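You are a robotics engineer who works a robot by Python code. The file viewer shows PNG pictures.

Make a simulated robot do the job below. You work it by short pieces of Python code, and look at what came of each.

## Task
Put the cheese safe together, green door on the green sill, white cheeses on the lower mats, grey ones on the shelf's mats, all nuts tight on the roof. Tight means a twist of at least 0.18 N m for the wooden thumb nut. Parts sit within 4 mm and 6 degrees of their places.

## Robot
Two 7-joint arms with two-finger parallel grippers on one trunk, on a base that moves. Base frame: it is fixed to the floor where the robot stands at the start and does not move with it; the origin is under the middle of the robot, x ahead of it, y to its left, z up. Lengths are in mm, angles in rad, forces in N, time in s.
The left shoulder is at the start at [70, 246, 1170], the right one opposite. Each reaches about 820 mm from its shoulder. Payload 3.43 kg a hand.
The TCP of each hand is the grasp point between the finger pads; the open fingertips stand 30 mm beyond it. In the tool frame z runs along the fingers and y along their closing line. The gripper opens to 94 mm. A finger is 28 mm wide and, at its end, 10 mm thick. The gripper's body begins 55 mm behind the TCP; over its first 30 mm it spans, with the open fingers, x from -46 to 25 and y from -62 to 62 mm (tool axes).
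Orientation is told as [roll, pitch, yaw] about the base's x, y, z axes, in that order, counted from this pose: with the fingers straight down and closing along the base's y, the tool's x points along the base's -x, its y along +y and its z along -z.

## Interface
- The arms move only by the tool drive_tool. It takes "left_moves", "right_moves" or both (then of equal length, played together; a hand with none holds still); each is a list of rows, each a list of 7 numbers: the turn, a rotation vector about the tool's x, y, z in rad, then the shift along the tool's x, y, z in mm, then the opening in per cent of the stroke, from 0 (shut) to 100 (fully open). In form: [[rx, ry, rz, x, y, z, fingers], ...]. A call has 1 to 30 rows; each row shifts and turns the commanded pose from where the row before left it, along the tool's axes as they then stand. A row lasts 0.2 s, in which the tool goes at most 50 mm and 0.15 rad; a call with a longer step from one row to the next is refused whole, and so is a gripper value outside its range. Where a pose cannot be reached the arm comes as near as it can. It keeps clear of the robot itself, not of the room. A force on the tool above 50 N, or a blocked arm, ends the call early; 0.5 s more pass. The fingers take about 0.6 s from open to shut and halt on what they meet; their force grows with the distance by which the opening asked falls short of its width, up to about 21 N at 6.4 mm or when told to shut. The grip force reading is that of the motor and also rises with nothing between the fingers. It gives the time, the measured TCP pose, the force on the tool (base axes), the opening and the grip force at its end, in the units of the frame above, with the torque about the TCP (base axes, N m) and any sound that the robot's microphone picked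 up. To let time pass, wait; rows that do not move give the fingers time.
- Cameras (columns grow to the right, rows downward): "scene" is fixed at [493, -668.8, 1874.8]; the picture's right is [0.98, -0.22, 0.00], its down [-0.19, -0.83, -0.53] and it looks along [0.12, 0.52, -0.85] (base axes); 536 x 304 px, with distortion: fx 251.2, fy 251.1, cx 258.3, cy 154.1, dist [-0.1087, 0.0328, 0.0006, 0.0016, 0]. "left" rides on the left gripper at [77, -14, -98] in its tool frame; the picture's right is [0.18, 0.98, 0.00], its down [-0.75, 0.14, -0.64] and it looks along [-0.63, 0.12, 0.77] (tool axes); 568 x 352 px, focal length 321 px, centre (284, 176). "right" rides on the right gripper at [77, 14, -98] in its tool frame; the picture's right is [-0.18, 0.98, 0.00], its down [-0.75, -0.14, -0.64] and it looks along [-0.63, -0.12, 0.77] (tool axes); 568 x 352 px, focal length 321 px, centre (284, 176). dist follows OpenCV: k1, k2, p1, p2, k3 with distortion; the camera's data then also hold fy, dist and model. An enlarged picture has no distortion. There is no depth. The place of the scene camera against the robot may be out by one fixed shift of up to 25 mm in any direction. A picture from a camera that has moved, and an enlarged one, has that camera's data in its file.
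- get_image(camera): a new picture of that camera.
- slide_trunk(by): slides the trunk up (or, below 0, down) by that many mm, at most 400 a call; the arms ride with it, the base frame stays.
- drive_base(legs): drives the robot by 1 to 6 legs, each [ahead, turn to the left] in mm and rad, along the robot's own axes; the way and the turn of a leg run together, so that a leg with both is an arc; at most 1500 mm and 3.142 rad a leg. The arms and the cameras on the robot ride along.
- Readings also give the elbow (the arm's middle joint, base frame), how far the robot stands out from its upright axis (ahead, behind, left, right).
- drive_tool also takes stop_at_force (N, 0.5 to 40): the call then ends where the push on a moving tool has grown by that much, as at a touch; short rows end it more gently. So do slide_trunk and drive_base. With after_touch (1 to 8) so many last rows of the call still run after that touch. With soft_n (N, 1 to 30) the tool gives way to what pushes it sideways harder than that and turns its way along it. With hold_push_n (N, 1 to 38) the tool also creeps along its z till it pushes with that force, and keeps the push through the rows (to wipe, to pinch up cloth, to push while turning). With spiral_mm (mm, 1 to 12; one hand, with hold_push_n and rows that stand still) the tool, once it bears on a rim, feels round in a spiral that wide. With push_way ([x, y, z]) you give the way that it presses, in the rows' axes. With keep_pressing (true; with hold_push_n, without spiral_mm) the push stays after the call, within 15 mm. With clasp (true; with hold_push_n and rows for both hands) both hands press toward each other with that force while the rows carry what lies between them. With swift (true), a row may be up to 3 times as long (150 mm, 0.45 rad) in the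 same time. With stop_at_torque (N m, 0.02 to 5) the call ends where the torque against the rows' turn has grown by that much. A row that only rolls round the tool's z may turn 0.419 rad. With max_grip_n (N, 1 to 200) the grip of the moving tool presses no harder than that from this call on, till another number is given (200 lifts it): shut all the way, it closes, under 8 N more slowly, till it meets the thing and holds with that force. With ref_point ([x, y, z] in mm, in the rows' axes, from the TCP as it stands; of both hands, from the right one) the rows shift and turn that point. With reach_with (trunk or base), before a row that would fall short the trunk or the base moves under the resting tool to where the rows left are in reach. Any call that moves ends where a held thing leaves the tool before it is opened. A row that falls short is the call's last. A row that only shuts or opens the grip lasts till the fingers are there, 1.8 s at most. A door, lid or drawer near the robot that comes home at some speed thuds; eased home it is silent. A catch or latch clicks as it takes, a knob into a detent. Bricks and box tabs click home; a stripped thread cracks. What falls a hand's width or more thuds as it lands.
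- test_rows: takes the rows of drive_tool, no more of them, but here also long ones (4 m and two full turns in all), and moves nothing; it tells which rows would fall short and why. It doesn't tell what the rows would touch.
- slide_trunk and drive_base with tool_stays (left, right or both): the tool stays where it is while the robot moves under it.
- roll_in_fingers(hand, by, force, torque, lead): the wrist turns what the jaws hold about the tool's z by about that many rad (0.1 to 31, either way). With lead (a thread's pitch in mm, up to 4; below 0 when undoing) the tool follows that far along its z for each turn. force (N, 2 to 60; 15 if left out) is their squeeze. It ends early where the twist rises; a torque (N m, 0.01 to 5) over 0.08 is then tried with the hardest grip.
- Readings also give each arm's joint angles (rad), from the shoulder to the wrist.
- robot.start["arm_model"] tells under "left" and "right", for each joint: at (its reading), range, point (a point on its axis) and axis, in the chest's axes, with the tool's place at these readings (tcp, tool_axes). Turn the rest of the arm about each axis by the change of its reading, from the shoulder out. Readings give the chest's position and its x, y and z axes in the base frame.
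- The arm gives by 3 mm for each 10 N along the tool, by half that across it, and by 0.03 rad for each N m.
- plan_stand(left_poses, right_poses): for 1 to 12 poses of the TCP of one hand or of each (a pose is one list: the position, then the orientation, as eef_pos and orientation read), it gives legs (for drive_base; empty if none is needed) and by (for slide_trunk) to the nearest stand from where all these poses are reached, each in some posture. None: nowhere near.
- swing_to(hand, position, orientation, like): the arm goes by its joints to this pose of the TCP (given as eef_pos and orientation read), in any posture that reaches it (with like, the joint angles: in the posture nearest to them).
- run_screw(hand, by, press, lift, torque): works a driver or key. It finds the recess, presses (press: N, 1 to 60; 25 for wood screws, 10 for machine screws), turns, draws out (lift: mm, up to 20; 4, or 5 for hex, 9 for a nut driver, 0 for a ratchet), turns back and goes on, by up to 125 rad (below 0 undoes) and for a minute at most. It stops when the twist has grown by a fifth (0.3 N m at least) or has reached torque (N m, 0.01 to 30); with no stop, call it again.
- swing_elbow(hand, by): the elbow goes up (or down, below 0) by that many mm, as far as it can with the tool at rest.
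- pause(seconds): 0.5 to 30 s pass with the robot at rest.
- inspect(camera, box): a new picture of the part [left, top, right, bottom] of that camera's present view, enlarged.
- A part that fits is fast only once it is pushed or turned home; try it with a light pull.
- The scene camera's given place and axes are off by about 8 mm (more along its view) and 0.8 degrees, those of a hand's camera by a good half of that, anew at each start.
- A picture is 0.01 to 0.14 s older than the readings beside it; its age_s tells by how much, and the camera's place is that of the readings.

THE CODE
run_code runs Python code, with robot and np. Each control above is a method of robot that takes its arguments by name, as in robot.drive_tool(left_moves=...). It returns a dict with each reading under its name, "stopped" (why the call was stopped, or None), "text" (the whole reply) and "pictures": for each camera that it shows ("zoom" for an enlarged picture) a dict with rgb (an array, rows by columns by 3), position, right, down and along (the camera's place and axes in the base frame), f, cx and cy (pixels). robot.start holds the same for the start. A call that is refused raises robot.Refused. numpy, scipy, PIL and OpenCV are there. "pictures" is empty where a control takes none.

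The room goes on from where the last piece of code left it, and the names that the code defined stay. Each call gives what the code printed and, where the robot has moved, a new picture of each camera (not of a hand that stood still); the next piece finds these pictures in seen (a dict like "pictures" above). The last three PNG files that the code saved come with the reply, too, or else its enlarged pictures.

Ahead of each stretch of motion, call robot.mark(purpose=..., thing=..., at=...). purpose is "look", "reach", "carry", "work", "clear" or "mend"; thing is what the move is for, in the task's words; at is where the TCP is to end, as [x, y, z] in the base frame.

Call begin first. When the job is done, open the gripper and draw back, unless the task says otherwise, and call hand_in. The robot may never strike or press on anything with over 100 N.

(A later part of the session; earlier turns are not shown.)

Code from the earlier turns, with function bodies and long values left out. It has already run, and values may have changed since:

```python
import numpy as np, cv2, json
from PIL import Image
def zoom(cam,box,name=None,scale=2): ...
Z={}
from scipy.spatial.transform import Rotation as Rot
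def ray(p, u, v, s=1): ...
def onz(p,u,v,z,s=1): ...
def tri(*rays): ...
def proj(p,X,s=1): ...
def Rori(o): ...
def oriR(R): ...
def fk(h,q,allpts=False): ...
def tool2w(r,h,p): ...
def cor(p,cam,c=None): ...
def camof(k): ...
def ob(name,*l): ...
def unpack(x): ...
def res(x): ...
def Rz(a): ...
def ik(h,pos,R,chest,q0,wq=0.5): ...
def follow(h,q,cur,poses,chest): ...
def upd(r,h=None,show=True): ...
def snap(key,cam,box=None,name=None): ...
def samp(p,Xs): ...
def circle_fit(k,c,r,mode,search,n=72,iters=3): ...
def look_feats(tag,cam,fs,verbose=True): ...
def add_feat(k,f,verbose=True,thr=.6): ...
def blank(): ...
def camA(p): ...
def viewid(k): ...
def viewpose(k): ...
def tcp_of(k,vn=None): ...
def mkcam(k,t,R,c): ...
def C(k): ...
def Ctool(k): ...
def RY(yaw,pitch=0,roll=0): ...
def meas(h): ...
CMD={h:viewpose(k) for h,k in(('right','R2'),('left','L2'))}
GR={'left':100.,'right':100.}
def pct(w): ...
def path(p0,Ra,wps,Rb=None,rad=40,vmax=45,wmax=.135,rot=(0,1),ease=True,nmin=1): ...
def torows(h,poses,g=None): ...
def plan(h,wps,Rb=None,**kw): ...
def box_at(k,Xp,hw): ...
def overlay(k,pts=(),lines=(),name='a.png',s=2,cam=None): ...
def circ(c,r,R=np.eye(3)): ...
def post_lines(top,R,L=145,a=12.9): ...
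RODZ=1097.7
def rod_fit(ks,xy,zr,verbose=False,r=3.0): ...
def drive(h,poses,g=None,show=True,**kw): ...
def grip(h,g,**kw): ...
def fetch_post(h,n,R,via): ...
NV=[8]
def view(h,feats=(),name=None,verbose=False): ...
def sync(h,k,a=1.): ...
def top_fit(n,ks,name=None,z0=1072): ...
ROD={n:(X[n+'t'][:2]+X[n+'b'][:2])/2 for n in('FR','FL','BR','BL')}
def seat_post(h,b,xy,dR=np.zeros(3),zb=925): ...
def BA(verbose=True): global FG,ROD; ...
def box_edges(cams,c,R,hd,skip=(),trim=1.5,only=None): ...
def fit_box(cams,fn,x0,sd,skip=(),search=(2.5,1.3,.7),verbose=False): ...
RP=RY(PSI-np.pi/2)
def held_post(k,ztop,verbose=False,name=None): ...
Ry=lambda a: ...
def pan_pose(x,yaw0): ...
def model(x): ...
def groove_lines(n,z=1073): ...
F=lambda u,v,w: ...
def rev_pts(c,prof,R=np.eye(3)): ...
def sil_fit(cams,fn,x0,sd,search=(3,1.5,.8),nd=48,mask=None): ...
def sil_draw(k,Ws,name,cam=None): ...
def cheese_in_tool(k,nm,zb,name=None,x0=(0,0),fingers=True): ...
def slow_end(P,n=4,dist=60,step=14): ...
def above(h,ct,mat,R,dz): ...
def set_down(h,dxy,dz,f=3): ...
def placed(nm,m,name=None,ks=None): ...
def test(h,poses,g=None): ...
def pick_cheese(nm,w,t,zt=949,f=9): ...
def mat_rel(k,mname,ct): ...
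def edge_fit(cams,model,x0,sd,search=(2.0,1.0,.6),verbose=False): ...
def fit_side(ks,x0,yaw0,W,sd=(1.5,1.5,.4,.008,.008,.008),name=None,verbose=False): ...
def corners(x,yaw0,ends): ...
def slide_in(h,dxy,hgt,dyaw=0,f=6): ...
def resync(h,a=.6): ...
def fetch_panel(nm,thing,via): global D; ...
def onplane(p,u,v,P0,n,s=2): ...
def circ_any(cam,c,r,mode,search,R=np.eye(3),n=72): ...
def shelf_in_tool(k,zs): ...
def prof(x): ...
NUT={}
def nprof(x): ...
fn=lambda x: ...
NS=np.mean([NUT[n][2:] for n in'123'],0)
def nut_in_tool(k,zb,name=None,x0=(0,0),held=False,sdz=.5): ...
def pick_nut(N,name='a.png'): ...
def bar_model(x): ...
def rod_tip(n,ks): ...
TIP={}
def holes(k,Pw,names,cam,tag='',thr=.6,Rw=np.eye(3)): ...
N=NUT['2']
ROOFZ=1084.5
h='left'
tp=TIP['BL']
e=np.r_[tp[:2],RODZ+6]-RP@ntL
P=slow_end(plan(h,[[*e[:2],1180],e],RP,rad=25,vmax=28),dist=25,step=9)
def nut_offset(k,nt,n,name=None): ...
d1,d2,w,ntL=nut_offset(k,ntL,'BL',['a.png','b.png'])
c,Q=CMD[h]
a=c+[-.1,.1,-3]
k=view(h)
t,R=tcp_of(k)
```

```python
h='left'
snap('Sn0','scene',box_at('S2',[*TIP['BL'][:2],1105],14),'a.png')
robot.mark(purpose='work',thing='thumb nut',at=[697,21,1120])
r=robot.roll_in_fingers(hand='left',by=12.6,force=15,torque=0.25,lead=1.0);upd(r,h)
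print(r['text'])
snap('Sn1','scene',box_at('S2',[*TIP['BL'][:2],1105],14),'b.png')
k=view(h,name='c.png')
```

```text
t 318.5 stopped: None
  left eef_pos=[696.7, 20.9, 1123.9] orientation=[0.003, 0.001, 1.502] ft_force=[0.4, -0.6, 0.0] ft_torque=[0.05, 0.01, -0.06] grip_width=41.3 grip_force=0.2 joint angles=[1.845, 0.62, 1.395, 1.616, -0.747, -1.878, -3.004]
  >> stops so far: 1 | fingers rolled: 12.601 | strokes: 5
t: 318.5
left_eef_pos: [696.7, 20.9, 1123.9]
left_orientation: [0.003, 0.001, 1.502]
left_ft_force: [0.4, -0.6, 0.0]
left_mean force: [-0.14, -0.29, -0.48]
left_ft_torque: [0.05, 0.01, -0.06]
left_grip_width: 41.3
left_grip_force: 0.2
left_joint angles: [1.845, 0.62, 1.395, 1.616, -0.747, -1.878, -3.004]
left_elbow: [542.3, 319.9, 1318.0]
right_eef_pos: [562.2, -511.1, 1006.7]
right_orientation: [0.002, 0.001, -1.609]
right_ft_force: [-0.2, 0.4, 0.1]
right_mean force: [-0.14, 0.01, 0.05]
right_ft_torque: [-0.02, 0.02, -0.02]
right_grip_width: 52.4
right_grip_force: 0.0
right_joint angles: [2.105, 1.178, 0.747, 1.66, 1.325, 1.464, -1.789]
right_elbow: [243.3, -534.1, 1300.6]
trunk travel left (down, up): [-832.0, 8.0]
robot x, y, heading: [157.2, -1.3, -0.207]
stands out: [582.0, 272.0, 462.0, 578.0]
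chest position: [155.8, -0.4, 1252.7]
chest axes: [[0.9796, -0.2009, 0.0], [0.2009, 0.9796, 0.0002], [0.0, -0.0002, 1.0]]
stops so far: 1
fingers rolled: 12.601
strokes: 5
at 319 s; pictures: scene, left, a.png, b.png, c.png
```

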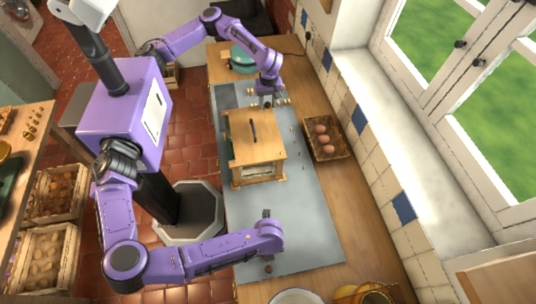

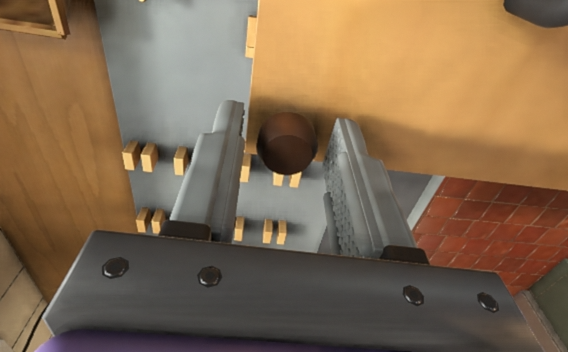

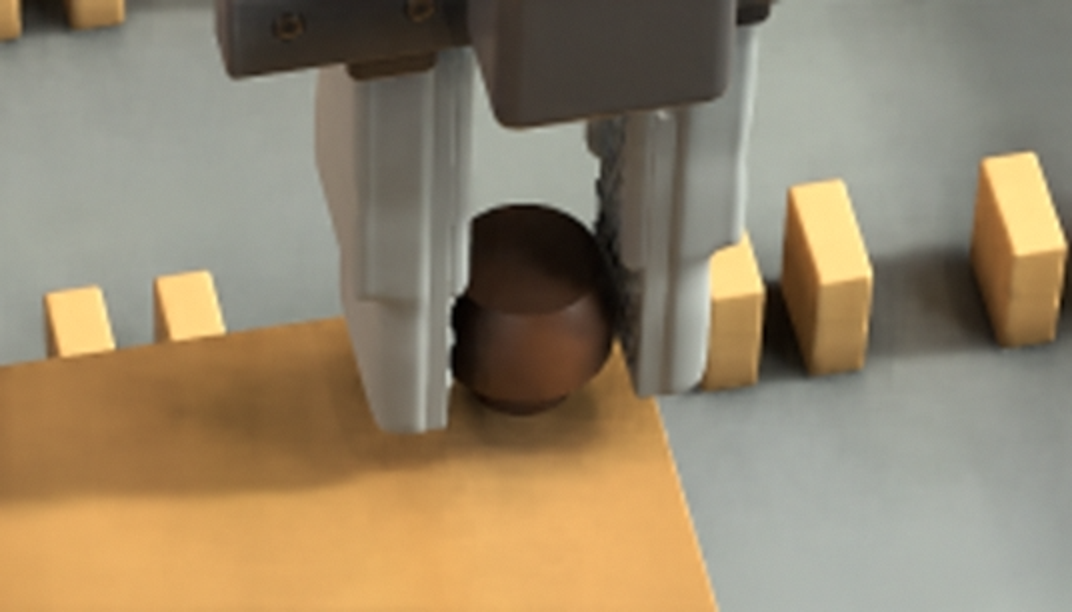

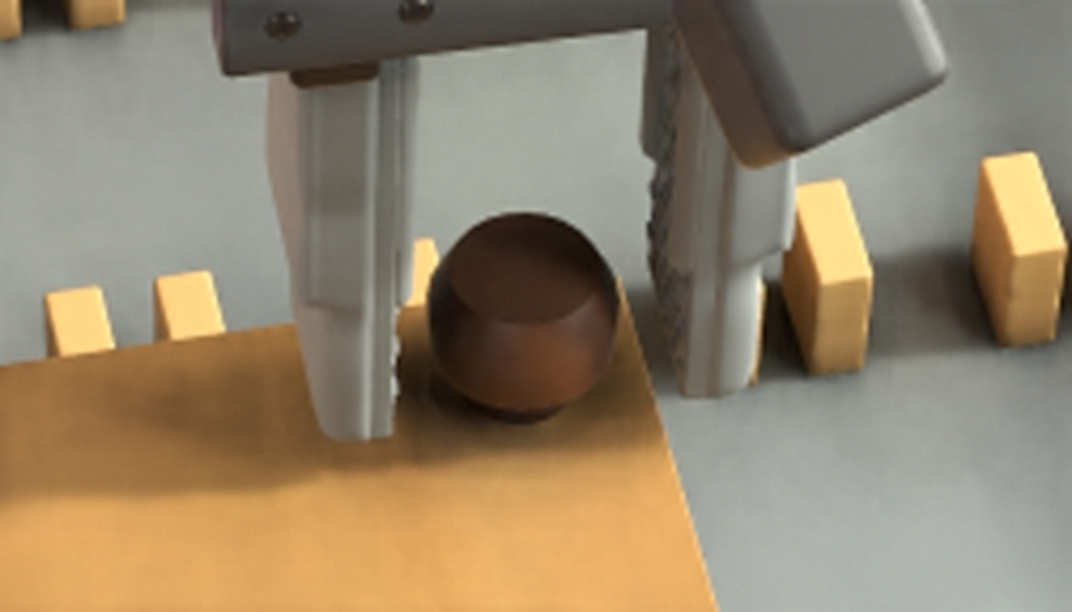

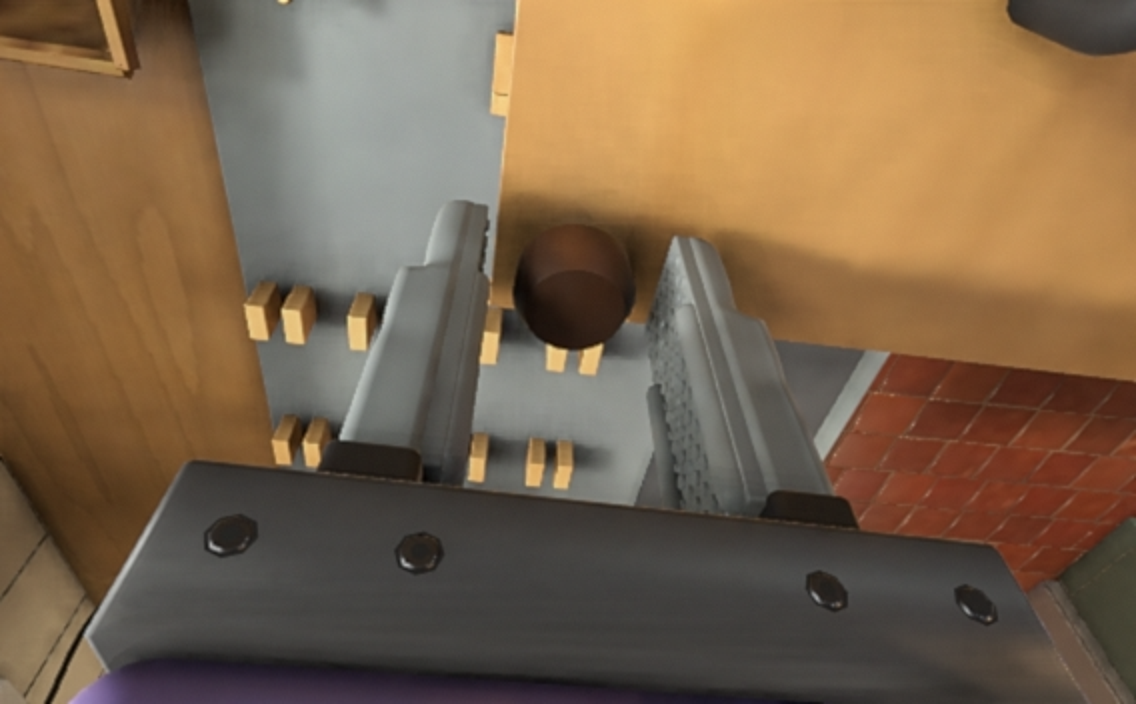

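```python
robot.mark(purpose='work',thing='thumb nut',at=[697,21,1120])
r=robot.roll_in_fingers(hand='left',by=31,force=15,torque=0.25,lead=1.0);upd(r,h)
snap('Sn2','scene',box_at('S2',[*TIP['BL'][:2],1105],14),'b.png')
k=view(h,name='c.png')
```

```text
t 384.9 stopped: None
  left eef_pos=[696.1, 21.4, 1122.4] orientation=[0.0, -0.009, 2.118] ft_force=[-0.4, 0.3, 0.3] ft_torque=[-0.02, 0.02, 0.03] grip_width=41.0 grip_force=0.0 joint angles=[2.227, 0.463, 0.881, 1.62, -0.543, -1.489, -2.681]
  >> stops so far: 1 | fingers rolled: 15.097 | strokes: 7
at 385 s; pictures: scene, left, b.png, c.png
```

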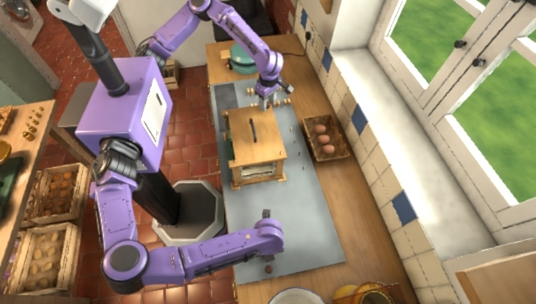

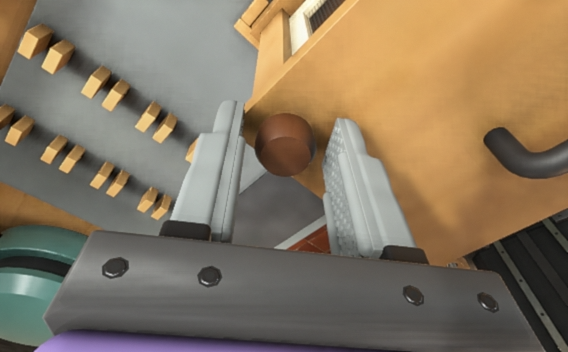

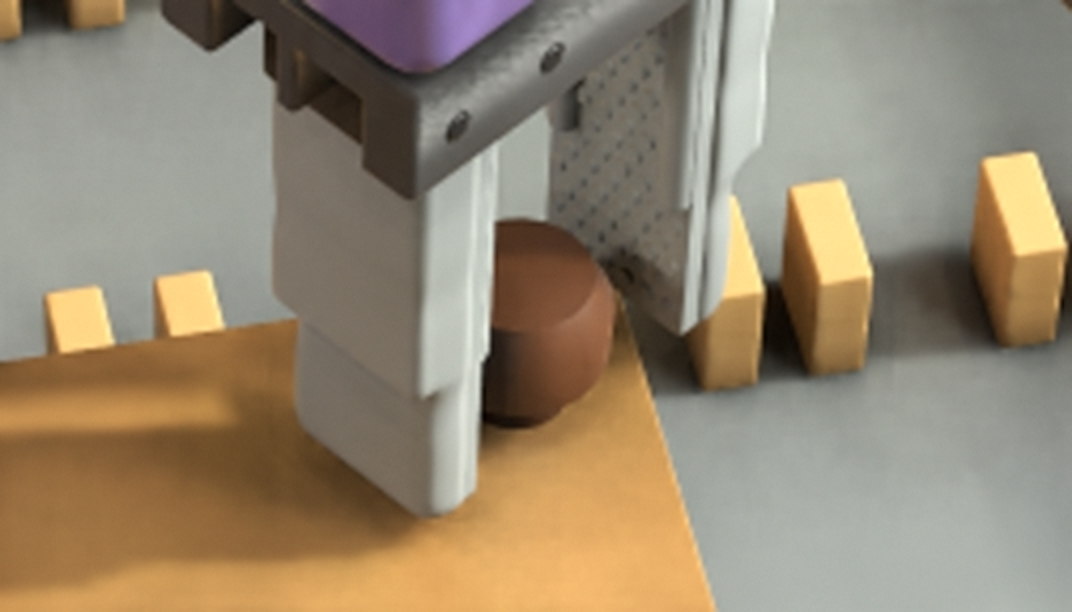

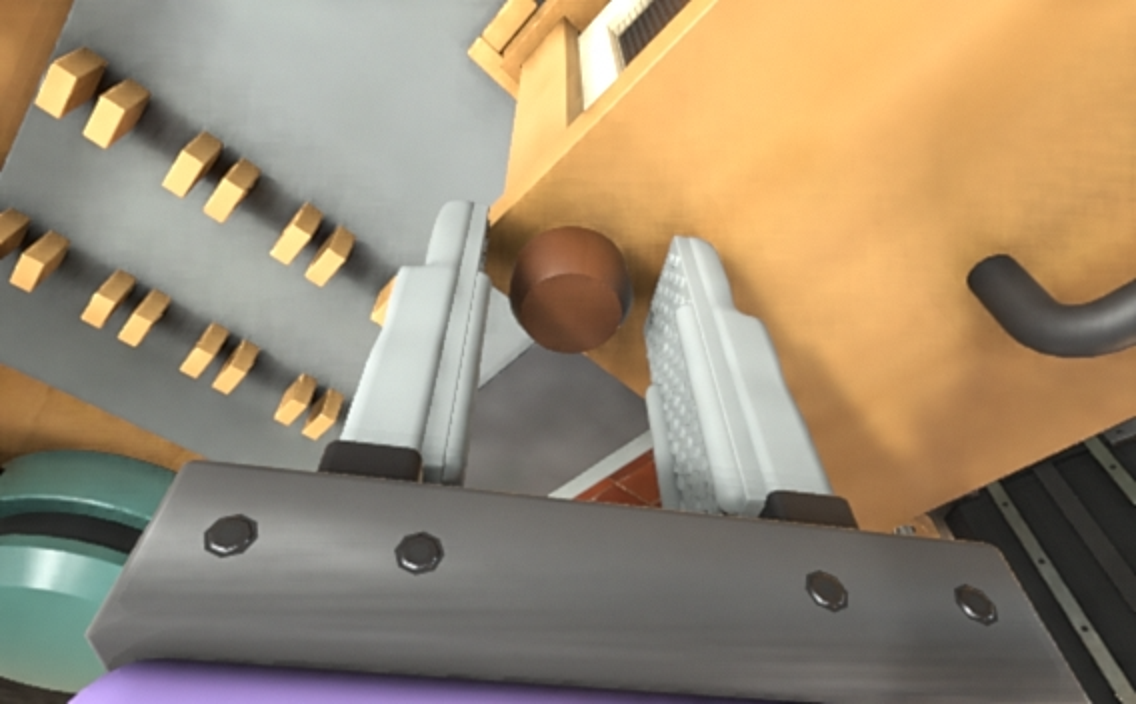

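```python
print(r['text']); print([k for k in r])
fn=lambda x:rev_pts(x[:3],nprof(NS))
print(NS,nprof(NS))
for ks in ['Sn0','Sn1','Sn2']:
    cs=C(ks);w=np.r_[TIP['BL'][:2],1088.];cu=proj(cs,w+[0,0,12])
    f2=lambda x:rev_pts(np.r_[TIP['BL'][0]+x[0],TIP['BL'][1],x[1]],nprof(NS))
    y,e,nn=sil_fit([cs],f2,np.array([0,1088.]),[1.5,3],search=(3,2,1,.6),nd=72,mask=lambda ci,q:abs(q[0]-cu[0]-cs['f']*2/1000)<cs['f']*6/1000);print(ks,y,e,nn)
t,R=tcp_of(k);snap(k+'r',h,box_at(k,[*TIP['BL'][:2],1095],45),'a.png')
```

```text
t: 384.9
left_eef_pos: [696.1, 21.4, 1122.4]
left_orientation: [0.0, -0.009, 2.118]
left_ft_force: [-0.4, 0.3, 0.3]
left_mean force: [0.05, -0.21, -0.59]
left_ft_torque: [-0.02, 0.02, 0.03]
left_grip_width: 41.0
left_grip_force: 0.0
left_joint angles: [2.227, 0.463, 0.881, 1.62, -0.543, -1.489, -2.681]
left_elbow: [514.4, 289.9, 1404.0]
right_eef_pos: [562.1, -511.3, 1006.6]
right_orientation: [0.002, 0.001, -1.609]
right_ft_force: [-0.1, -1.0, 0.6]
right_mean force: [-0.08, -0.01, -0.03]
right_ft_torque: [-0.01, 0.01, 0.04]
right_grip_width: 52.4
right_grip_force: 0.0
right_joint angles: [2.105, 1.178, 0.747, 1.66, 1.325, 1.463, -1.789]
right_elbow: [243.3, -534.1, 1300.6]
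trunk travel left (down, up): [-833.0, 7.0]
robot x, y, heading: [157.2, -1.3, -0.207]
stands out: [615.0, 272.0, 433.0, 578.0]
chest position: [155.6, -1.1, 1253.3]
chest axes: [[0.9796, -0.2009, 0.0001], [0.2009, 0.9796, 0.0005], [-0.0002, -0.0005, 1.0]]
stops so far: 1
fingers rolled: 15.097
strokes: 7
['stopped', 'text', 't', 'left_eef_pos', 'left_orientation', 'left_ft_force', 'left_mean force', 'left_ft_torque', 'left_grip_width', 'left_grip_force', 'left_joint angles', 'left_elbow', 'right_eef_pos', 'right_orientation', 'right_ft_force', 'right_mean force', 'right_ft_torque', 'right_grip_width', 'right_grip_force', 'right_joint angles', 'right_elbow', 'trunk travel left (down, up)', 'robot x, y, heading', 'stands out', 'chest position', 'chest axes', 'stops so far', 'fingers rolled', 'strokes', 'pictures']
[22.94  8.65 13.53  9.04 13.73 15.71 10.74] [(np.float64(8.647010380099355), 0), (np.float64(13.527614442038809), np.float64(9.036991946137809)), (np.float64(13.733550085158598), np.float64(15.70785172675573)), (np.float64(10.738104609256533), np.float64(22.942437037888947))]
Sn0 [   0.11 1091.02] [0.26 0.15] 24
Sn1 [  -0.05 1089.27] [0.27 0.15] 24
Sn2 [  -0.71 1088.35] [0.24 0.15] 25
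at 385 s; pictures: a.png
```

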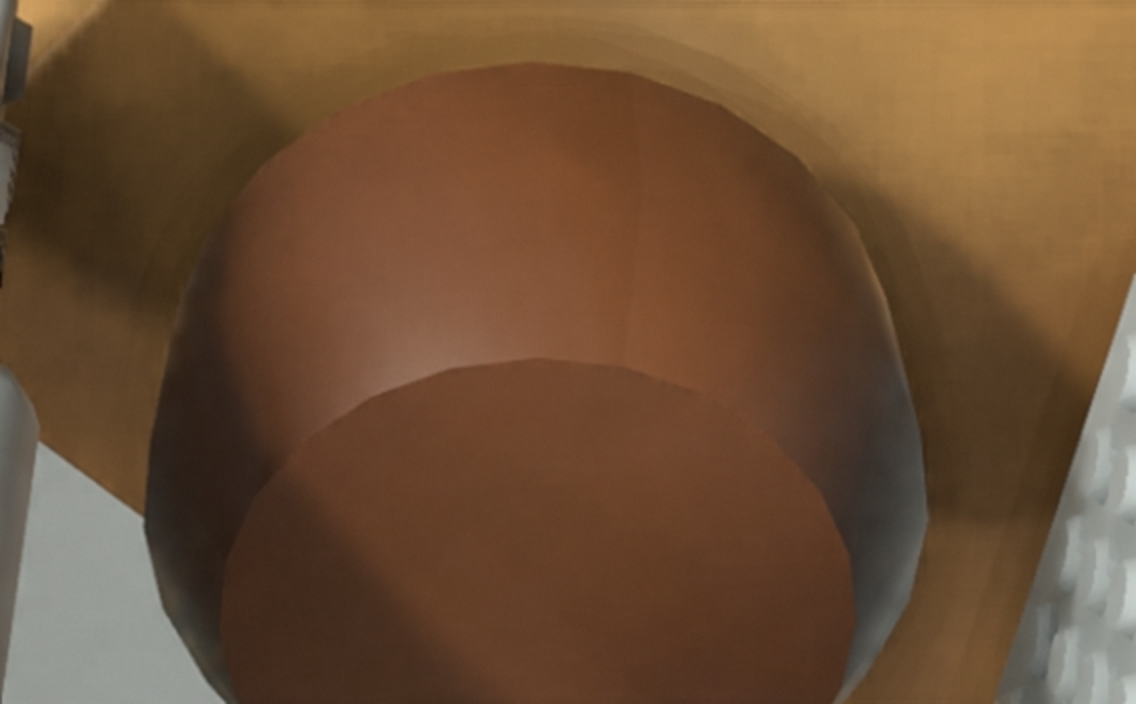

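```python
t,R=tcp_of(k);snap(k+'r',h,box_at(k,[*TIP['BL'][:2],1098],55))
cam=C(k+'r');cs=C('Sn2');w=np.r_[TIP['BL'][:2],1088.];cu=proj(cs,w+[0,0,12])
y,e,nn=sil_fit([cam],fn,w,[3,3,3],search=(3,2,1,.6),nd=72);print('hand only',y,e,nn)
y,e,nn=sil_fit([cam,cs],fn,w,[3,3,3],search=(3,2,1,.6),nd=72,mask=lambda ci,q:ci==0 or q[0]>cu[0]-cs['f']*3/1000);print('both',y,e,nn)
sil_draw(k+'r',[fn(y)],'a.png');sil_draw('Sn2',[fn(y)],'b.png')
print(t,R.T@(y-t),ntL)
```

```text
hand only [ 698.11   20.86 1088.88] [0.25 0.26 0.55] 56
both [ 697.15   21.7  1086.69] [0.08 0.13 0.19] 91
[ 696.59   21.88 1121.49] [ 0.76 -0.37 34.8 ] [ 0.29 -0.03 34.75]
at 385 s; pictures: a.png, b.png
```

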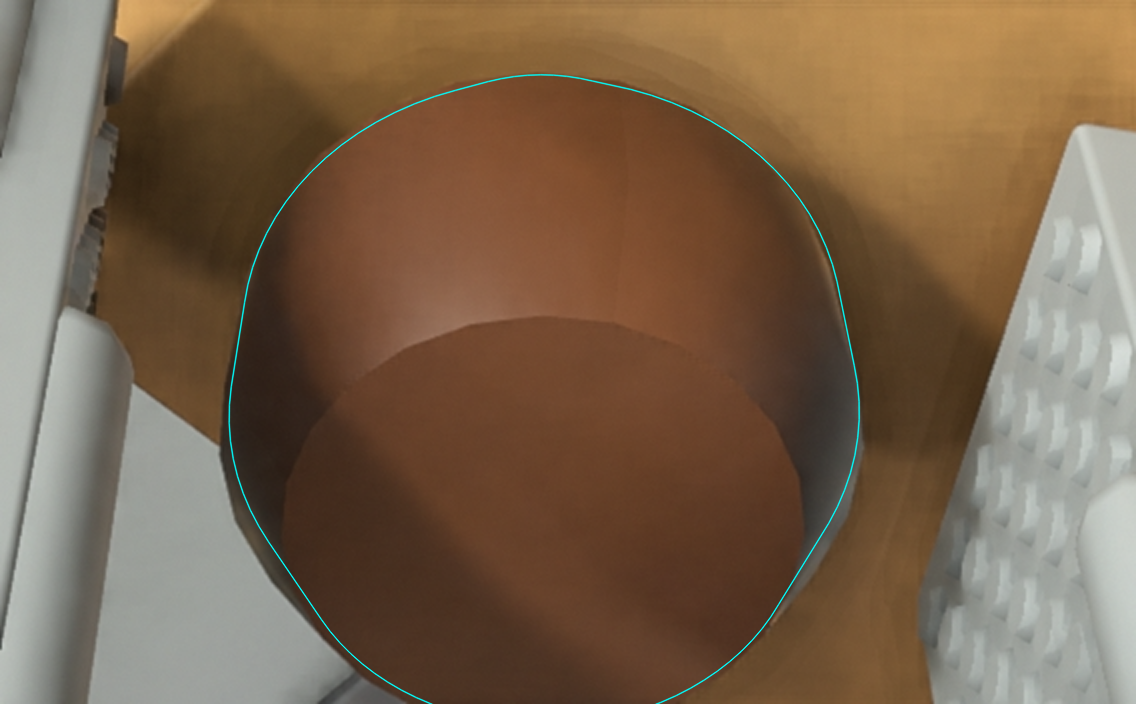

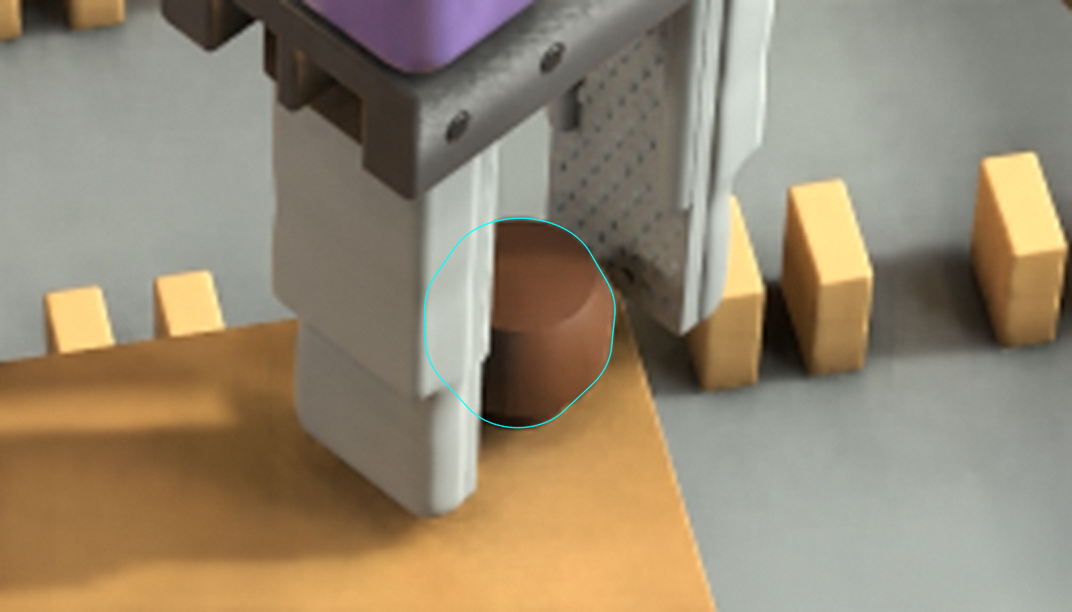

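```python
robot.mark(purpose='work',thing='thumb nut',at=[697,21,1120])
r=robot.roll_in_fingers(hand='left',by=31,force=15,torque=0.25,lead=1.0);upd(r,h)
snap('Sn3','scene',box_at('S2',[*TIP['BL'][:2],1105],14),'b.png')
k=view(h,name='c.png')
```

```text
t 445.6 stopped: None
  left eef_pos=[698.1, 19.8, 1123.0] orientation=[0.001, -0.011, 1.25] ft_force=[0.3, -0.1, 0.3] ft_torque=[-0.03, -0.02, -0.01] grip_width=42.6 grip_force=0.1 joint angles=[1.473, 0.595, 1.852, 1.616, -0.824, -2.278, -3.005]
  >> stops so far: 1 | fingers rolled: 13.439 | strokes: 5
at 446 s; pictures: scene, left, b.png, c.png
```

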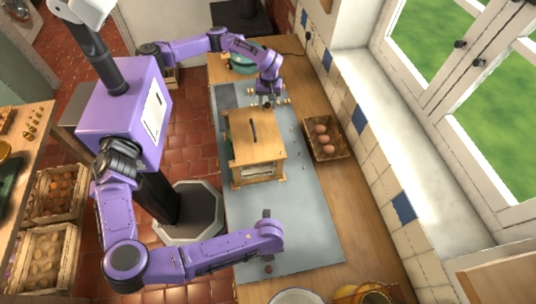

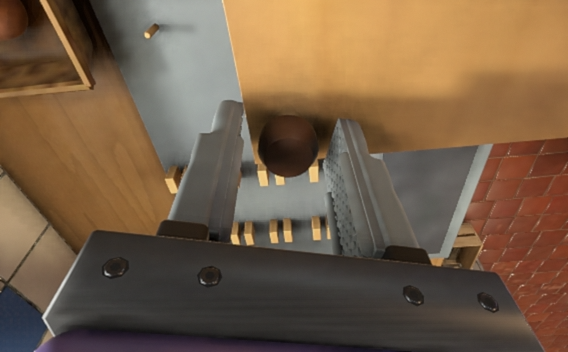

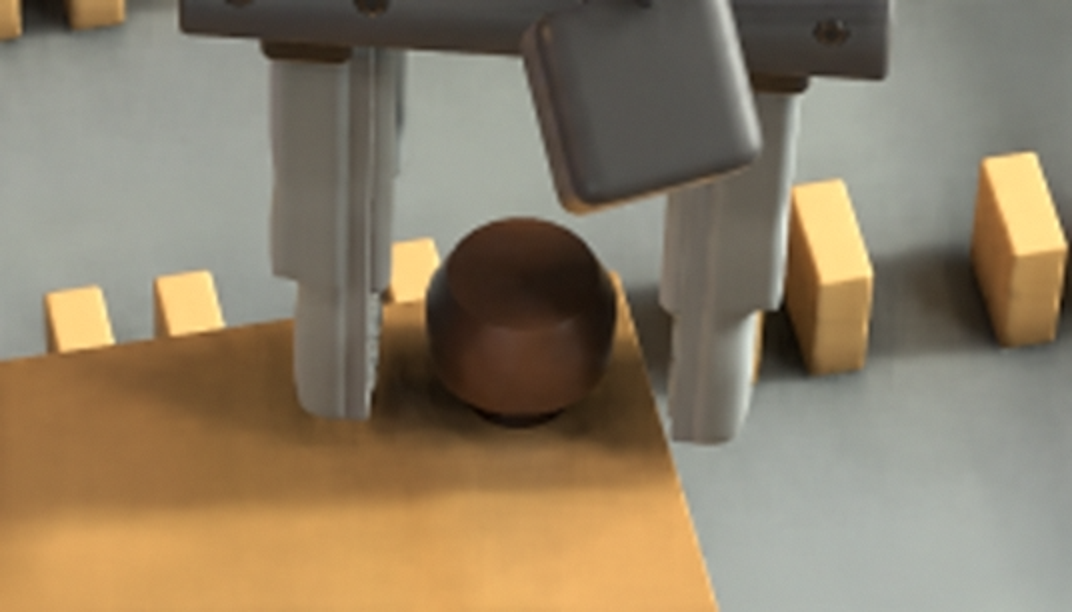

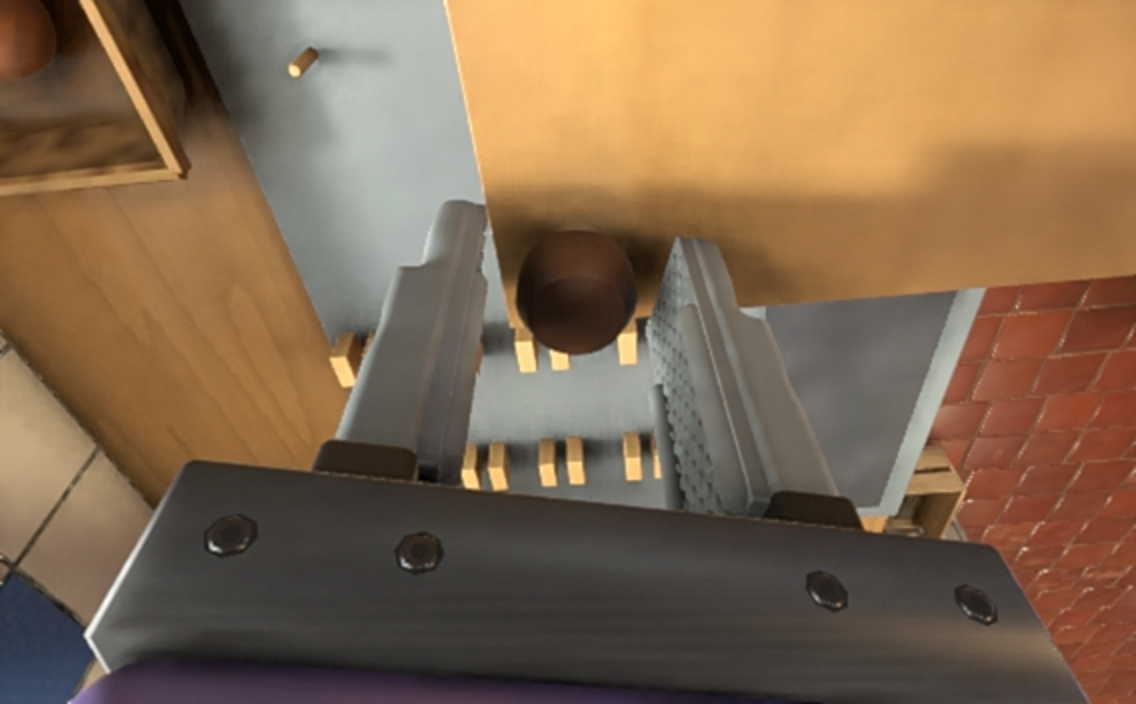

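```python
print(r['text'][-300:])
kprev='L%d'%(int(k[1:])-1);print(k,kprev,kprev+'r' in Z)
snap(k+'r',h,box_at(k,[*TIP['BL'][:2],1100],48))
import cv2
def top_rect(key,c,z,half=17,ppm=16):
    cam=C(key);n=int(2*half*ppm);g=(np.arange(n)-n/2)/ppm
    X=np.stack([c[0]+g[None,:]+0*g[:,None],c[1]-g[:,None]+0*g[None,:],np.full((n,n),z)],-1).reshape(-1,3)
    q=np.array([proj(cam,x) for x in X[:1]]);
    d=X-cam['position'];zz=d@cam['along'];u=cam['cx']+cam['f']*(d@cam['right'])/zz;v=cam['cy']+cam['f']*(d@cam['down'])/zz
    print(q[0],u[0],v[0])
    return cv2.remap(Z[key]['rgb'],u.reshape(n,n).astype('f4'),v.reshape(n,n).astype('f4'),cv2.INTER_CUBIC)
ims=[]
for kk in [kprev,k]:
    cam=C(kk+'r');cs=C('Sn2' if kk==kprev else 'Sn3');cu=proj(cs,w+[0,0,12])
    y,e,nn=sil_fit([cam,cs],fn,w,[3,3,3],search=(3,2,1,.6),nd=72,mask=lambda ci,q:ci==0 or q[0]>cu[0]-cs['f']*3/1000);print('both',y,e,nn)
    im=top_rect(kk+'r',y,y[2]+22.94).astype(float)
    g=im[...,0];g=g/cv2.GaussianBlur(g,(0,0),25);g=cv2.GaussianBlur(g,(0,0),2)
    ims.append(np.vstack([np.clip(im*1.8,0,255),np.repeat(np.clip(128+(g-1)*1500,0,255)[...,None],3,2)]))
Image.fromarray(np.hstack(ims).astype('u1')).save('a.png')
Image.fromarray(np.clip(Z[k+'r']['rgb']*2.0,0,255).astype('u1')).save('b.png')
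```

```text
travel left (down, up): [-833.0, 7.0]
robot x, y, heading: [157.3, -1.3, -0.207]
stands out: [583.0, 272.0, 459.0, 577.0]
chest position: [156.9, -0.8, 1255.7]
chest axes: [[0.9796, -0.2009, -0.0004], [0.2009, 0.9796, 0.0001], [0.0004, -0.0001, 1.0]]
stops so far: 1
fingers rolled: 13.439
strokes: 5
L91 L90 True
both [ 697.15   21.7  1086.69] [0.08 0.13 0.19] 91
[285.38 470.07] 285.380362407407 470.0696540806673
code99:17: RuntimeWarning: invalid value encountered in divide
  g=im[...,0];g=g/cv2.GaussianBlur(g,(0,0),25);g=cv2.GaussianBlur(g,(0,0),2)
both [ 697.1    19.57 1088.77] [0.09 0.32 0.38] 83
[528.73 407.02] 528.7347166047073 407.02200578444615
code99:19: RuntimeWarning: invalid value encountered in cast
  Image.fromarray(np.hstack(ims).astype('u1')).save('a.png')
at 446 s; pictures: a.png, b.png
```

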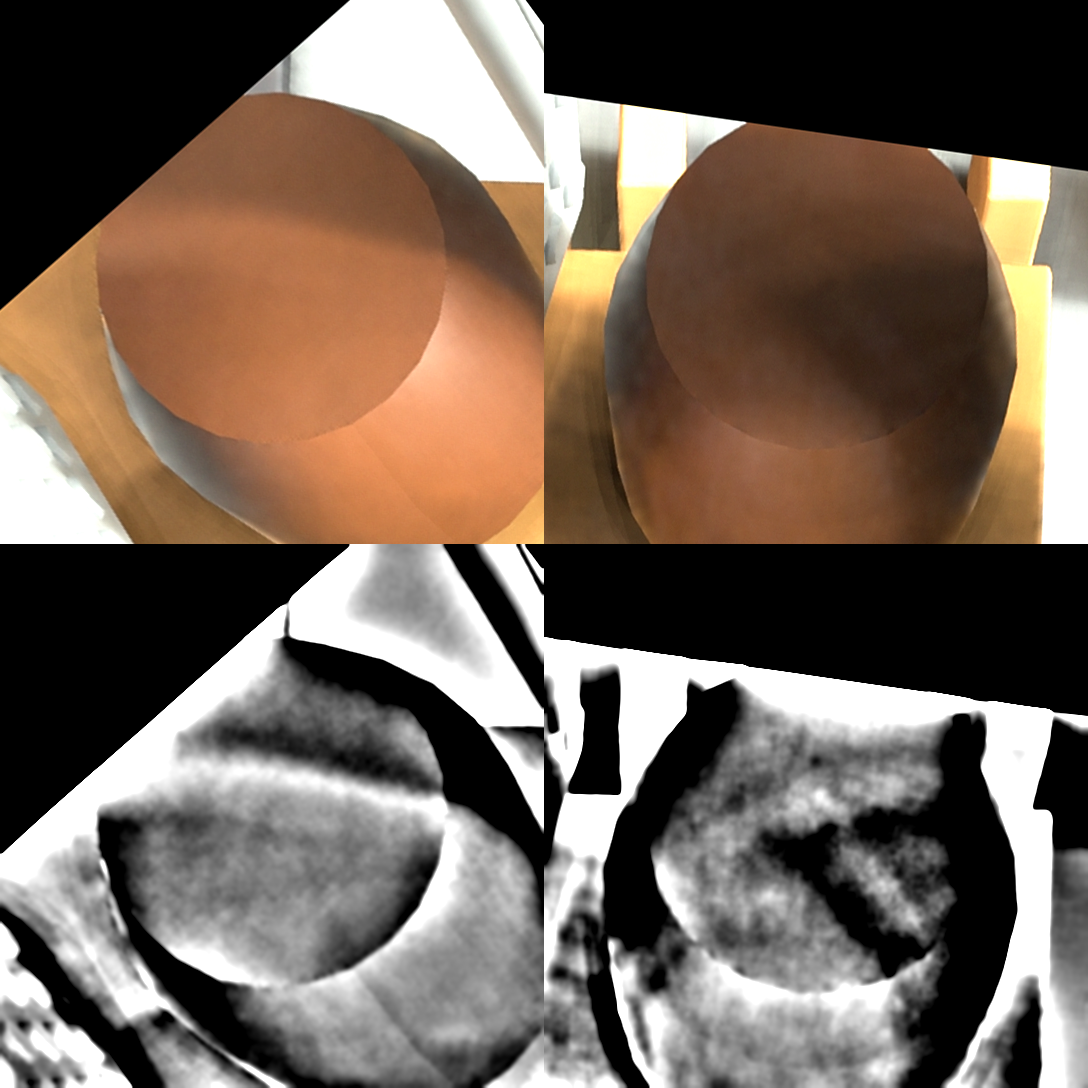

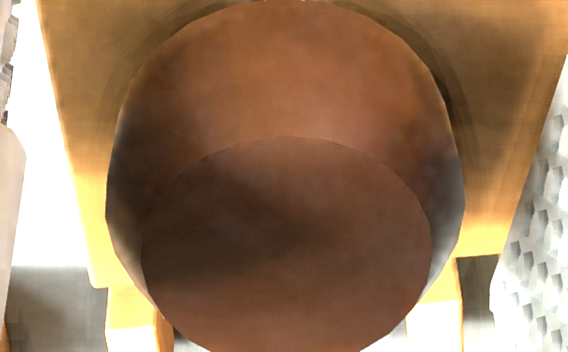

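```python
t,R=tcp_of(k);print('tcp',t,Rot.from_matrix(R).as_rotvec(),meas(h)[0])
x=nut_in_tool(k+'r',t[2]-1086.5,None,held=True,x0=np.array([0.,0.]));print('nut world',t+R@x)
import dis
print(robot.test_rows(left_moves=[[0,0,-2.4,0,0,2,45]])['text'][:600])
print(CMD[h],GR[h])
```

```text
tcp [ 698.     19.61 1122.26] [-1.83  2.54  0.01] [ 698.1   19.8 1123. ]
nut in tool [-0.54  0.89 35.58  0.19] [0.41 0.21 0.55] 15
nut world [ 697.4    20.8  1086.69]
every row is in reach
(array([ 697.13,   19.99, 1125.5 ]), array([[ 0.04,  1.  ,  0.  ],
       [ 1.  , -0.04,  0.  ],
       [ 0.  ,  0.  , -1.  ]])) 0.0
at 446 s; pictures: scene
```

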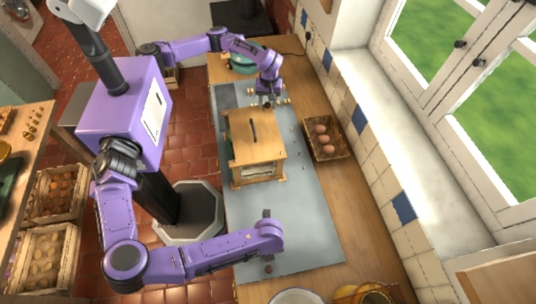

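```python
robot.mark(purpose='work',thing='thumb nut',at=[697,21,1120.5])
g=pct(42)
r=robot.drive_tool(left_moves=[[0,0,-.14,-.5,.9,1.8,g]]+[[0,0,-.4,0,0,0,g]]*5,max_grip_n=200);upd(r,h)
k=view(h);t,R=tcp_of(k);snap(k+'r',h,box_at(k,[*TIP['BL'][:2],1098],55));x=nut_in_tool(k+'r',t[2]-1086.5,None,held=True,x0=np.array([0.,0.]));print('tcp',t,'nut world',t+R@x)
assert np.hypot(*x[:2])<2.5
r=robot.drive_tool(left_moves=[[0,0,0,0,0,0,0]]);upd(r,h)
r=robot.drive_tool(left_moves=[[0,0,.1,0,0,0.016,0]]*8,stop_at_torque=0.2);upd(r,h)
snap('Sn4','scene',box_at('S2',[*TIP['BL'][:2],1105],14),'b.png')
```

```text
t 447.3 stopped: None
  left eef_pos=[698.3, 20.2, 1119.7] orientation=[-0.009, 0.002, -2.882] ft_force=[-0.7, 0.1, 0.5] ft_torque=[0.01, -0.03, -0.03] grip_width=42.6 grip_force=0.0 joint angles=[1.82, 0.616, 1.414, 1.618, -0.763, -1.895, -1.089]
  >> left joints allow a turn about the tool's z of: [2.443, -5.236] | stops so far: 1
nut in tool [ 1.32 -0.9  33.01  0.13] [0.35 0.15 0.49] 33
tcp [ 697.95   20.66 1119.52] nut world [ 698.97   22.18 1086.52]
t 448.1 stopped: None
  left eef_pos=[698.4, 20.6, 1119.6] orientation=[-0.01, 0.001, -2.888] ft_force=[1.3, 0.6, -0.2] ft_torque=[0.03, 0.0, -0.09] grip_width=26.8 grip_force=21.0 joint angles=[1.82, 0.616, 1.414, 1.616, -0.763, -1.897, -1.094]
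  >> left joints allow a turn about the tool's z of: [2.443, -5.236] | stops so far: 1
t 449.9 stopped: stopped in row 4 (left hand): the torque grew by the amount asked; the commanded pose is now the measured one
  left eef_pos=[698.2, 21.2, 1119.6] orientation=[-0.009, 0.001, 3.092] ft_force=[0.8, -0.8, -0.1] ft_torque=[-0.04, -0.03, -0.16] grip_width=26.3 grip_force=20.7 joint angles=[1.792, 0.621, 1.452, 1.621, -0.773, -1.925, -1.377]
  >> left joints allow a turn about the tool's z of: [2.269, -5.411] | stops so far: 1 | stopped in row 4 (left hand): the torque grew by the amount asked; the commanded pose is now the measured one
at 450 s; pictures: scene, left, b.png
```

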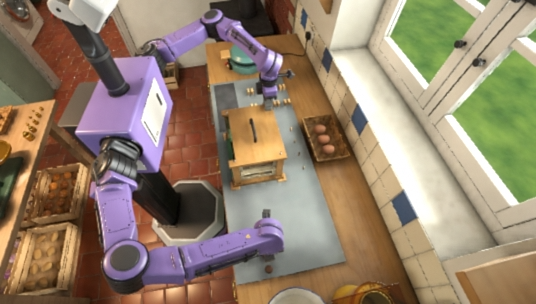

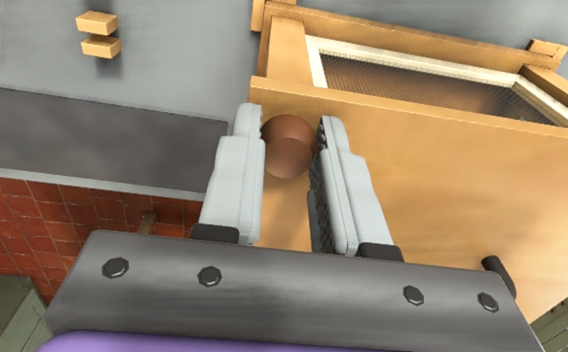

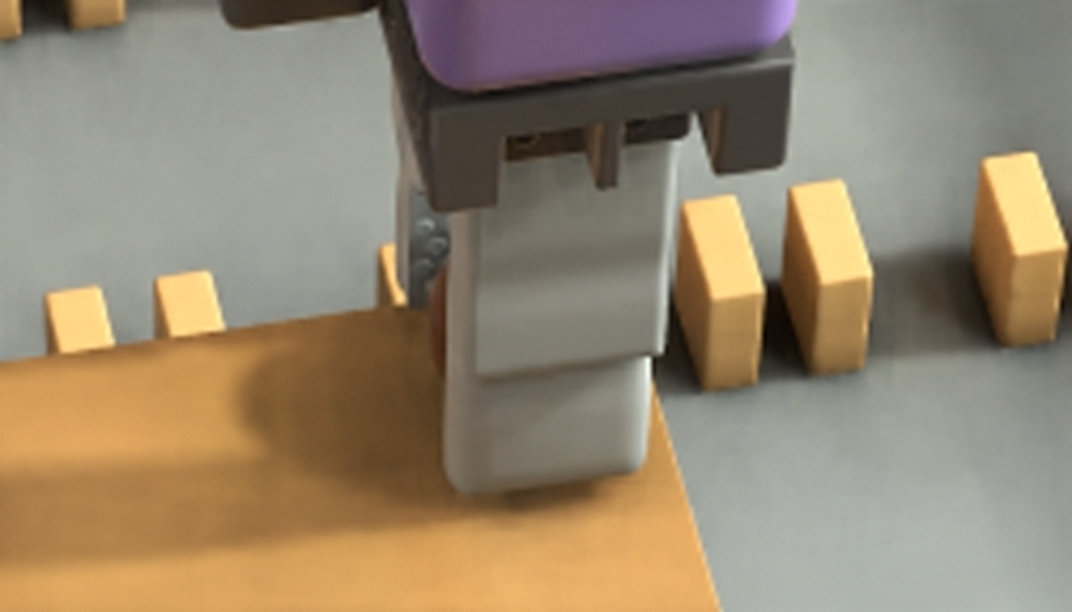

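```python
print(r['text'])
T=[]
for i in range(6):
    q=robot.get_image(camera='left');T.append(q.get('left_ft_torque'))
print(T,q['text'][:500])
```

```text
t: 449.9
left_eef_pos: [698.2, 21.2, 1119.6]
left_orientation: [-0.009, 0.001, 3.092]
left_ft_force: [0.8, -0.8, -0.1]
left_ft_torque: [-0.04, -0.03, -0.16]
left_grip_width: 26.3
left_grip_force: 20.7
left_joint angles: [1.792, 0.621, 1.452, 1.621, -0.773, -1.925, -1.377]
left_elbow: [547.8, 319.3, 1305.6]
right_eef_pos: [562.4, -511.0, 1006.7]
right_orientation: [0.002, 0.001, -1.609]
right_ft_force: [0.2, -0.2, 0.5]
right_ft_torque: [0.0, 0.0, 0.02]
right_grip_width: 52.4
right_grip_force: 0.1
right_joint angles: [2.105, 1.178, 0.747, 1.66, 1.325, 1.463, -1.789]
right_elbow: [244.0, -531.0, 1300.0]
left joints allow a turn about the tool's z of: [2.269, -5.411]
trunk travel left (down, up): [-833.0, 7.0]
robot x, y, heading: [157.3, -1.3, -0.207]
stands out: [627.0, 272.0, 461.0, 577.0]
chest position: [157.6, 0.1, 1252.5]
chest axes: [[0.9796, -0.201, -0.0003], [0.201, 0.9796, 0.0], [0.0003, -0.0001, 1.0]]
stops so far: 1
stopped in row 4 (left hand): the torque grew by the amount asked; the commanded pose is now the measured one
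[None, None, None, None, None, None] taken
at 450 s; pictures: none, as the robot has not moved
```

```python
def tq(h,n=4):
    T=[]
    for i in range(n):
        q=robot.pause(seconds=.5);T.append(q[h+'_ft_torque'])
    upd(q,h,False);T=np.array(T);print('torque z',T[:,2],'mean',T.mean(0),'force',q[h+'_mean force'],'yaw',q[h+'_orientation'],'w',q[h+'_grip_width']);return T[:,2].mean()
tq('left',5)
```

```text
torque z [-0.1  -0.1  -0.01 -0.02  0.03] mean [-0.03 -0.01 -0.04] force [0.89, -0.11, 0.49] yaw [-0.009, 0.0, 3.099] w 26.3
at 452 s; pictures: scene
```

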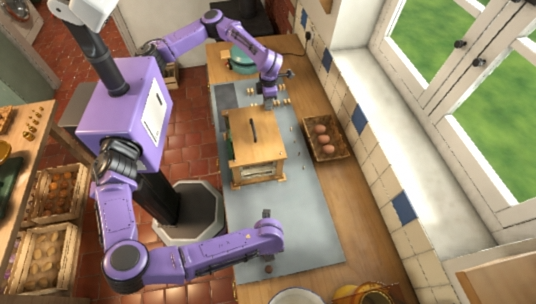

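```python
robot.mark(purpose='work',thing='thumb nut',at=[698,21,1119.5])
k0=view(h);snap(k0+'r',h,box_at(k0,[*TIP['BL'][:2],1100],55),'a.png')
r=robot.drive_tool(left_moves=[[0,0,.04,0,0,0.006,0]]*30,stop_at_torque=0.24);upd(r,h)
k1=view(h);snap(k1+'r',h,box_at(k1,[*TIP['BL'][:2],1100],55),'b.png')
```

```text
t 453.3 stopped: stopped in row 3 (left hand): the torque grew by the amount asked; the commanded pose is now the measured one
  left eef_pos=[698.3, 21.2, 1119.5] orientation=[-0.01, 0.001, 3.081] ft_force=[0.6, 0.1, 0.5] ft_torque=[-0.03, -0.02, -0.15] grip_width=26.4 grip_force=21.4 joint angles=[1.796, 0.621, 1.447, 1.62, -0.773, -1.92, -1.391]
  >> left joints allow a turn about the tool's z of: [2.094, -5.585] | stops so far: 1 | stopped in row 3 (left hand): the torque grew by the amount asked; the commanded pose is now the measured one
at 453 s; pictures: scene, a.png, b.png
```

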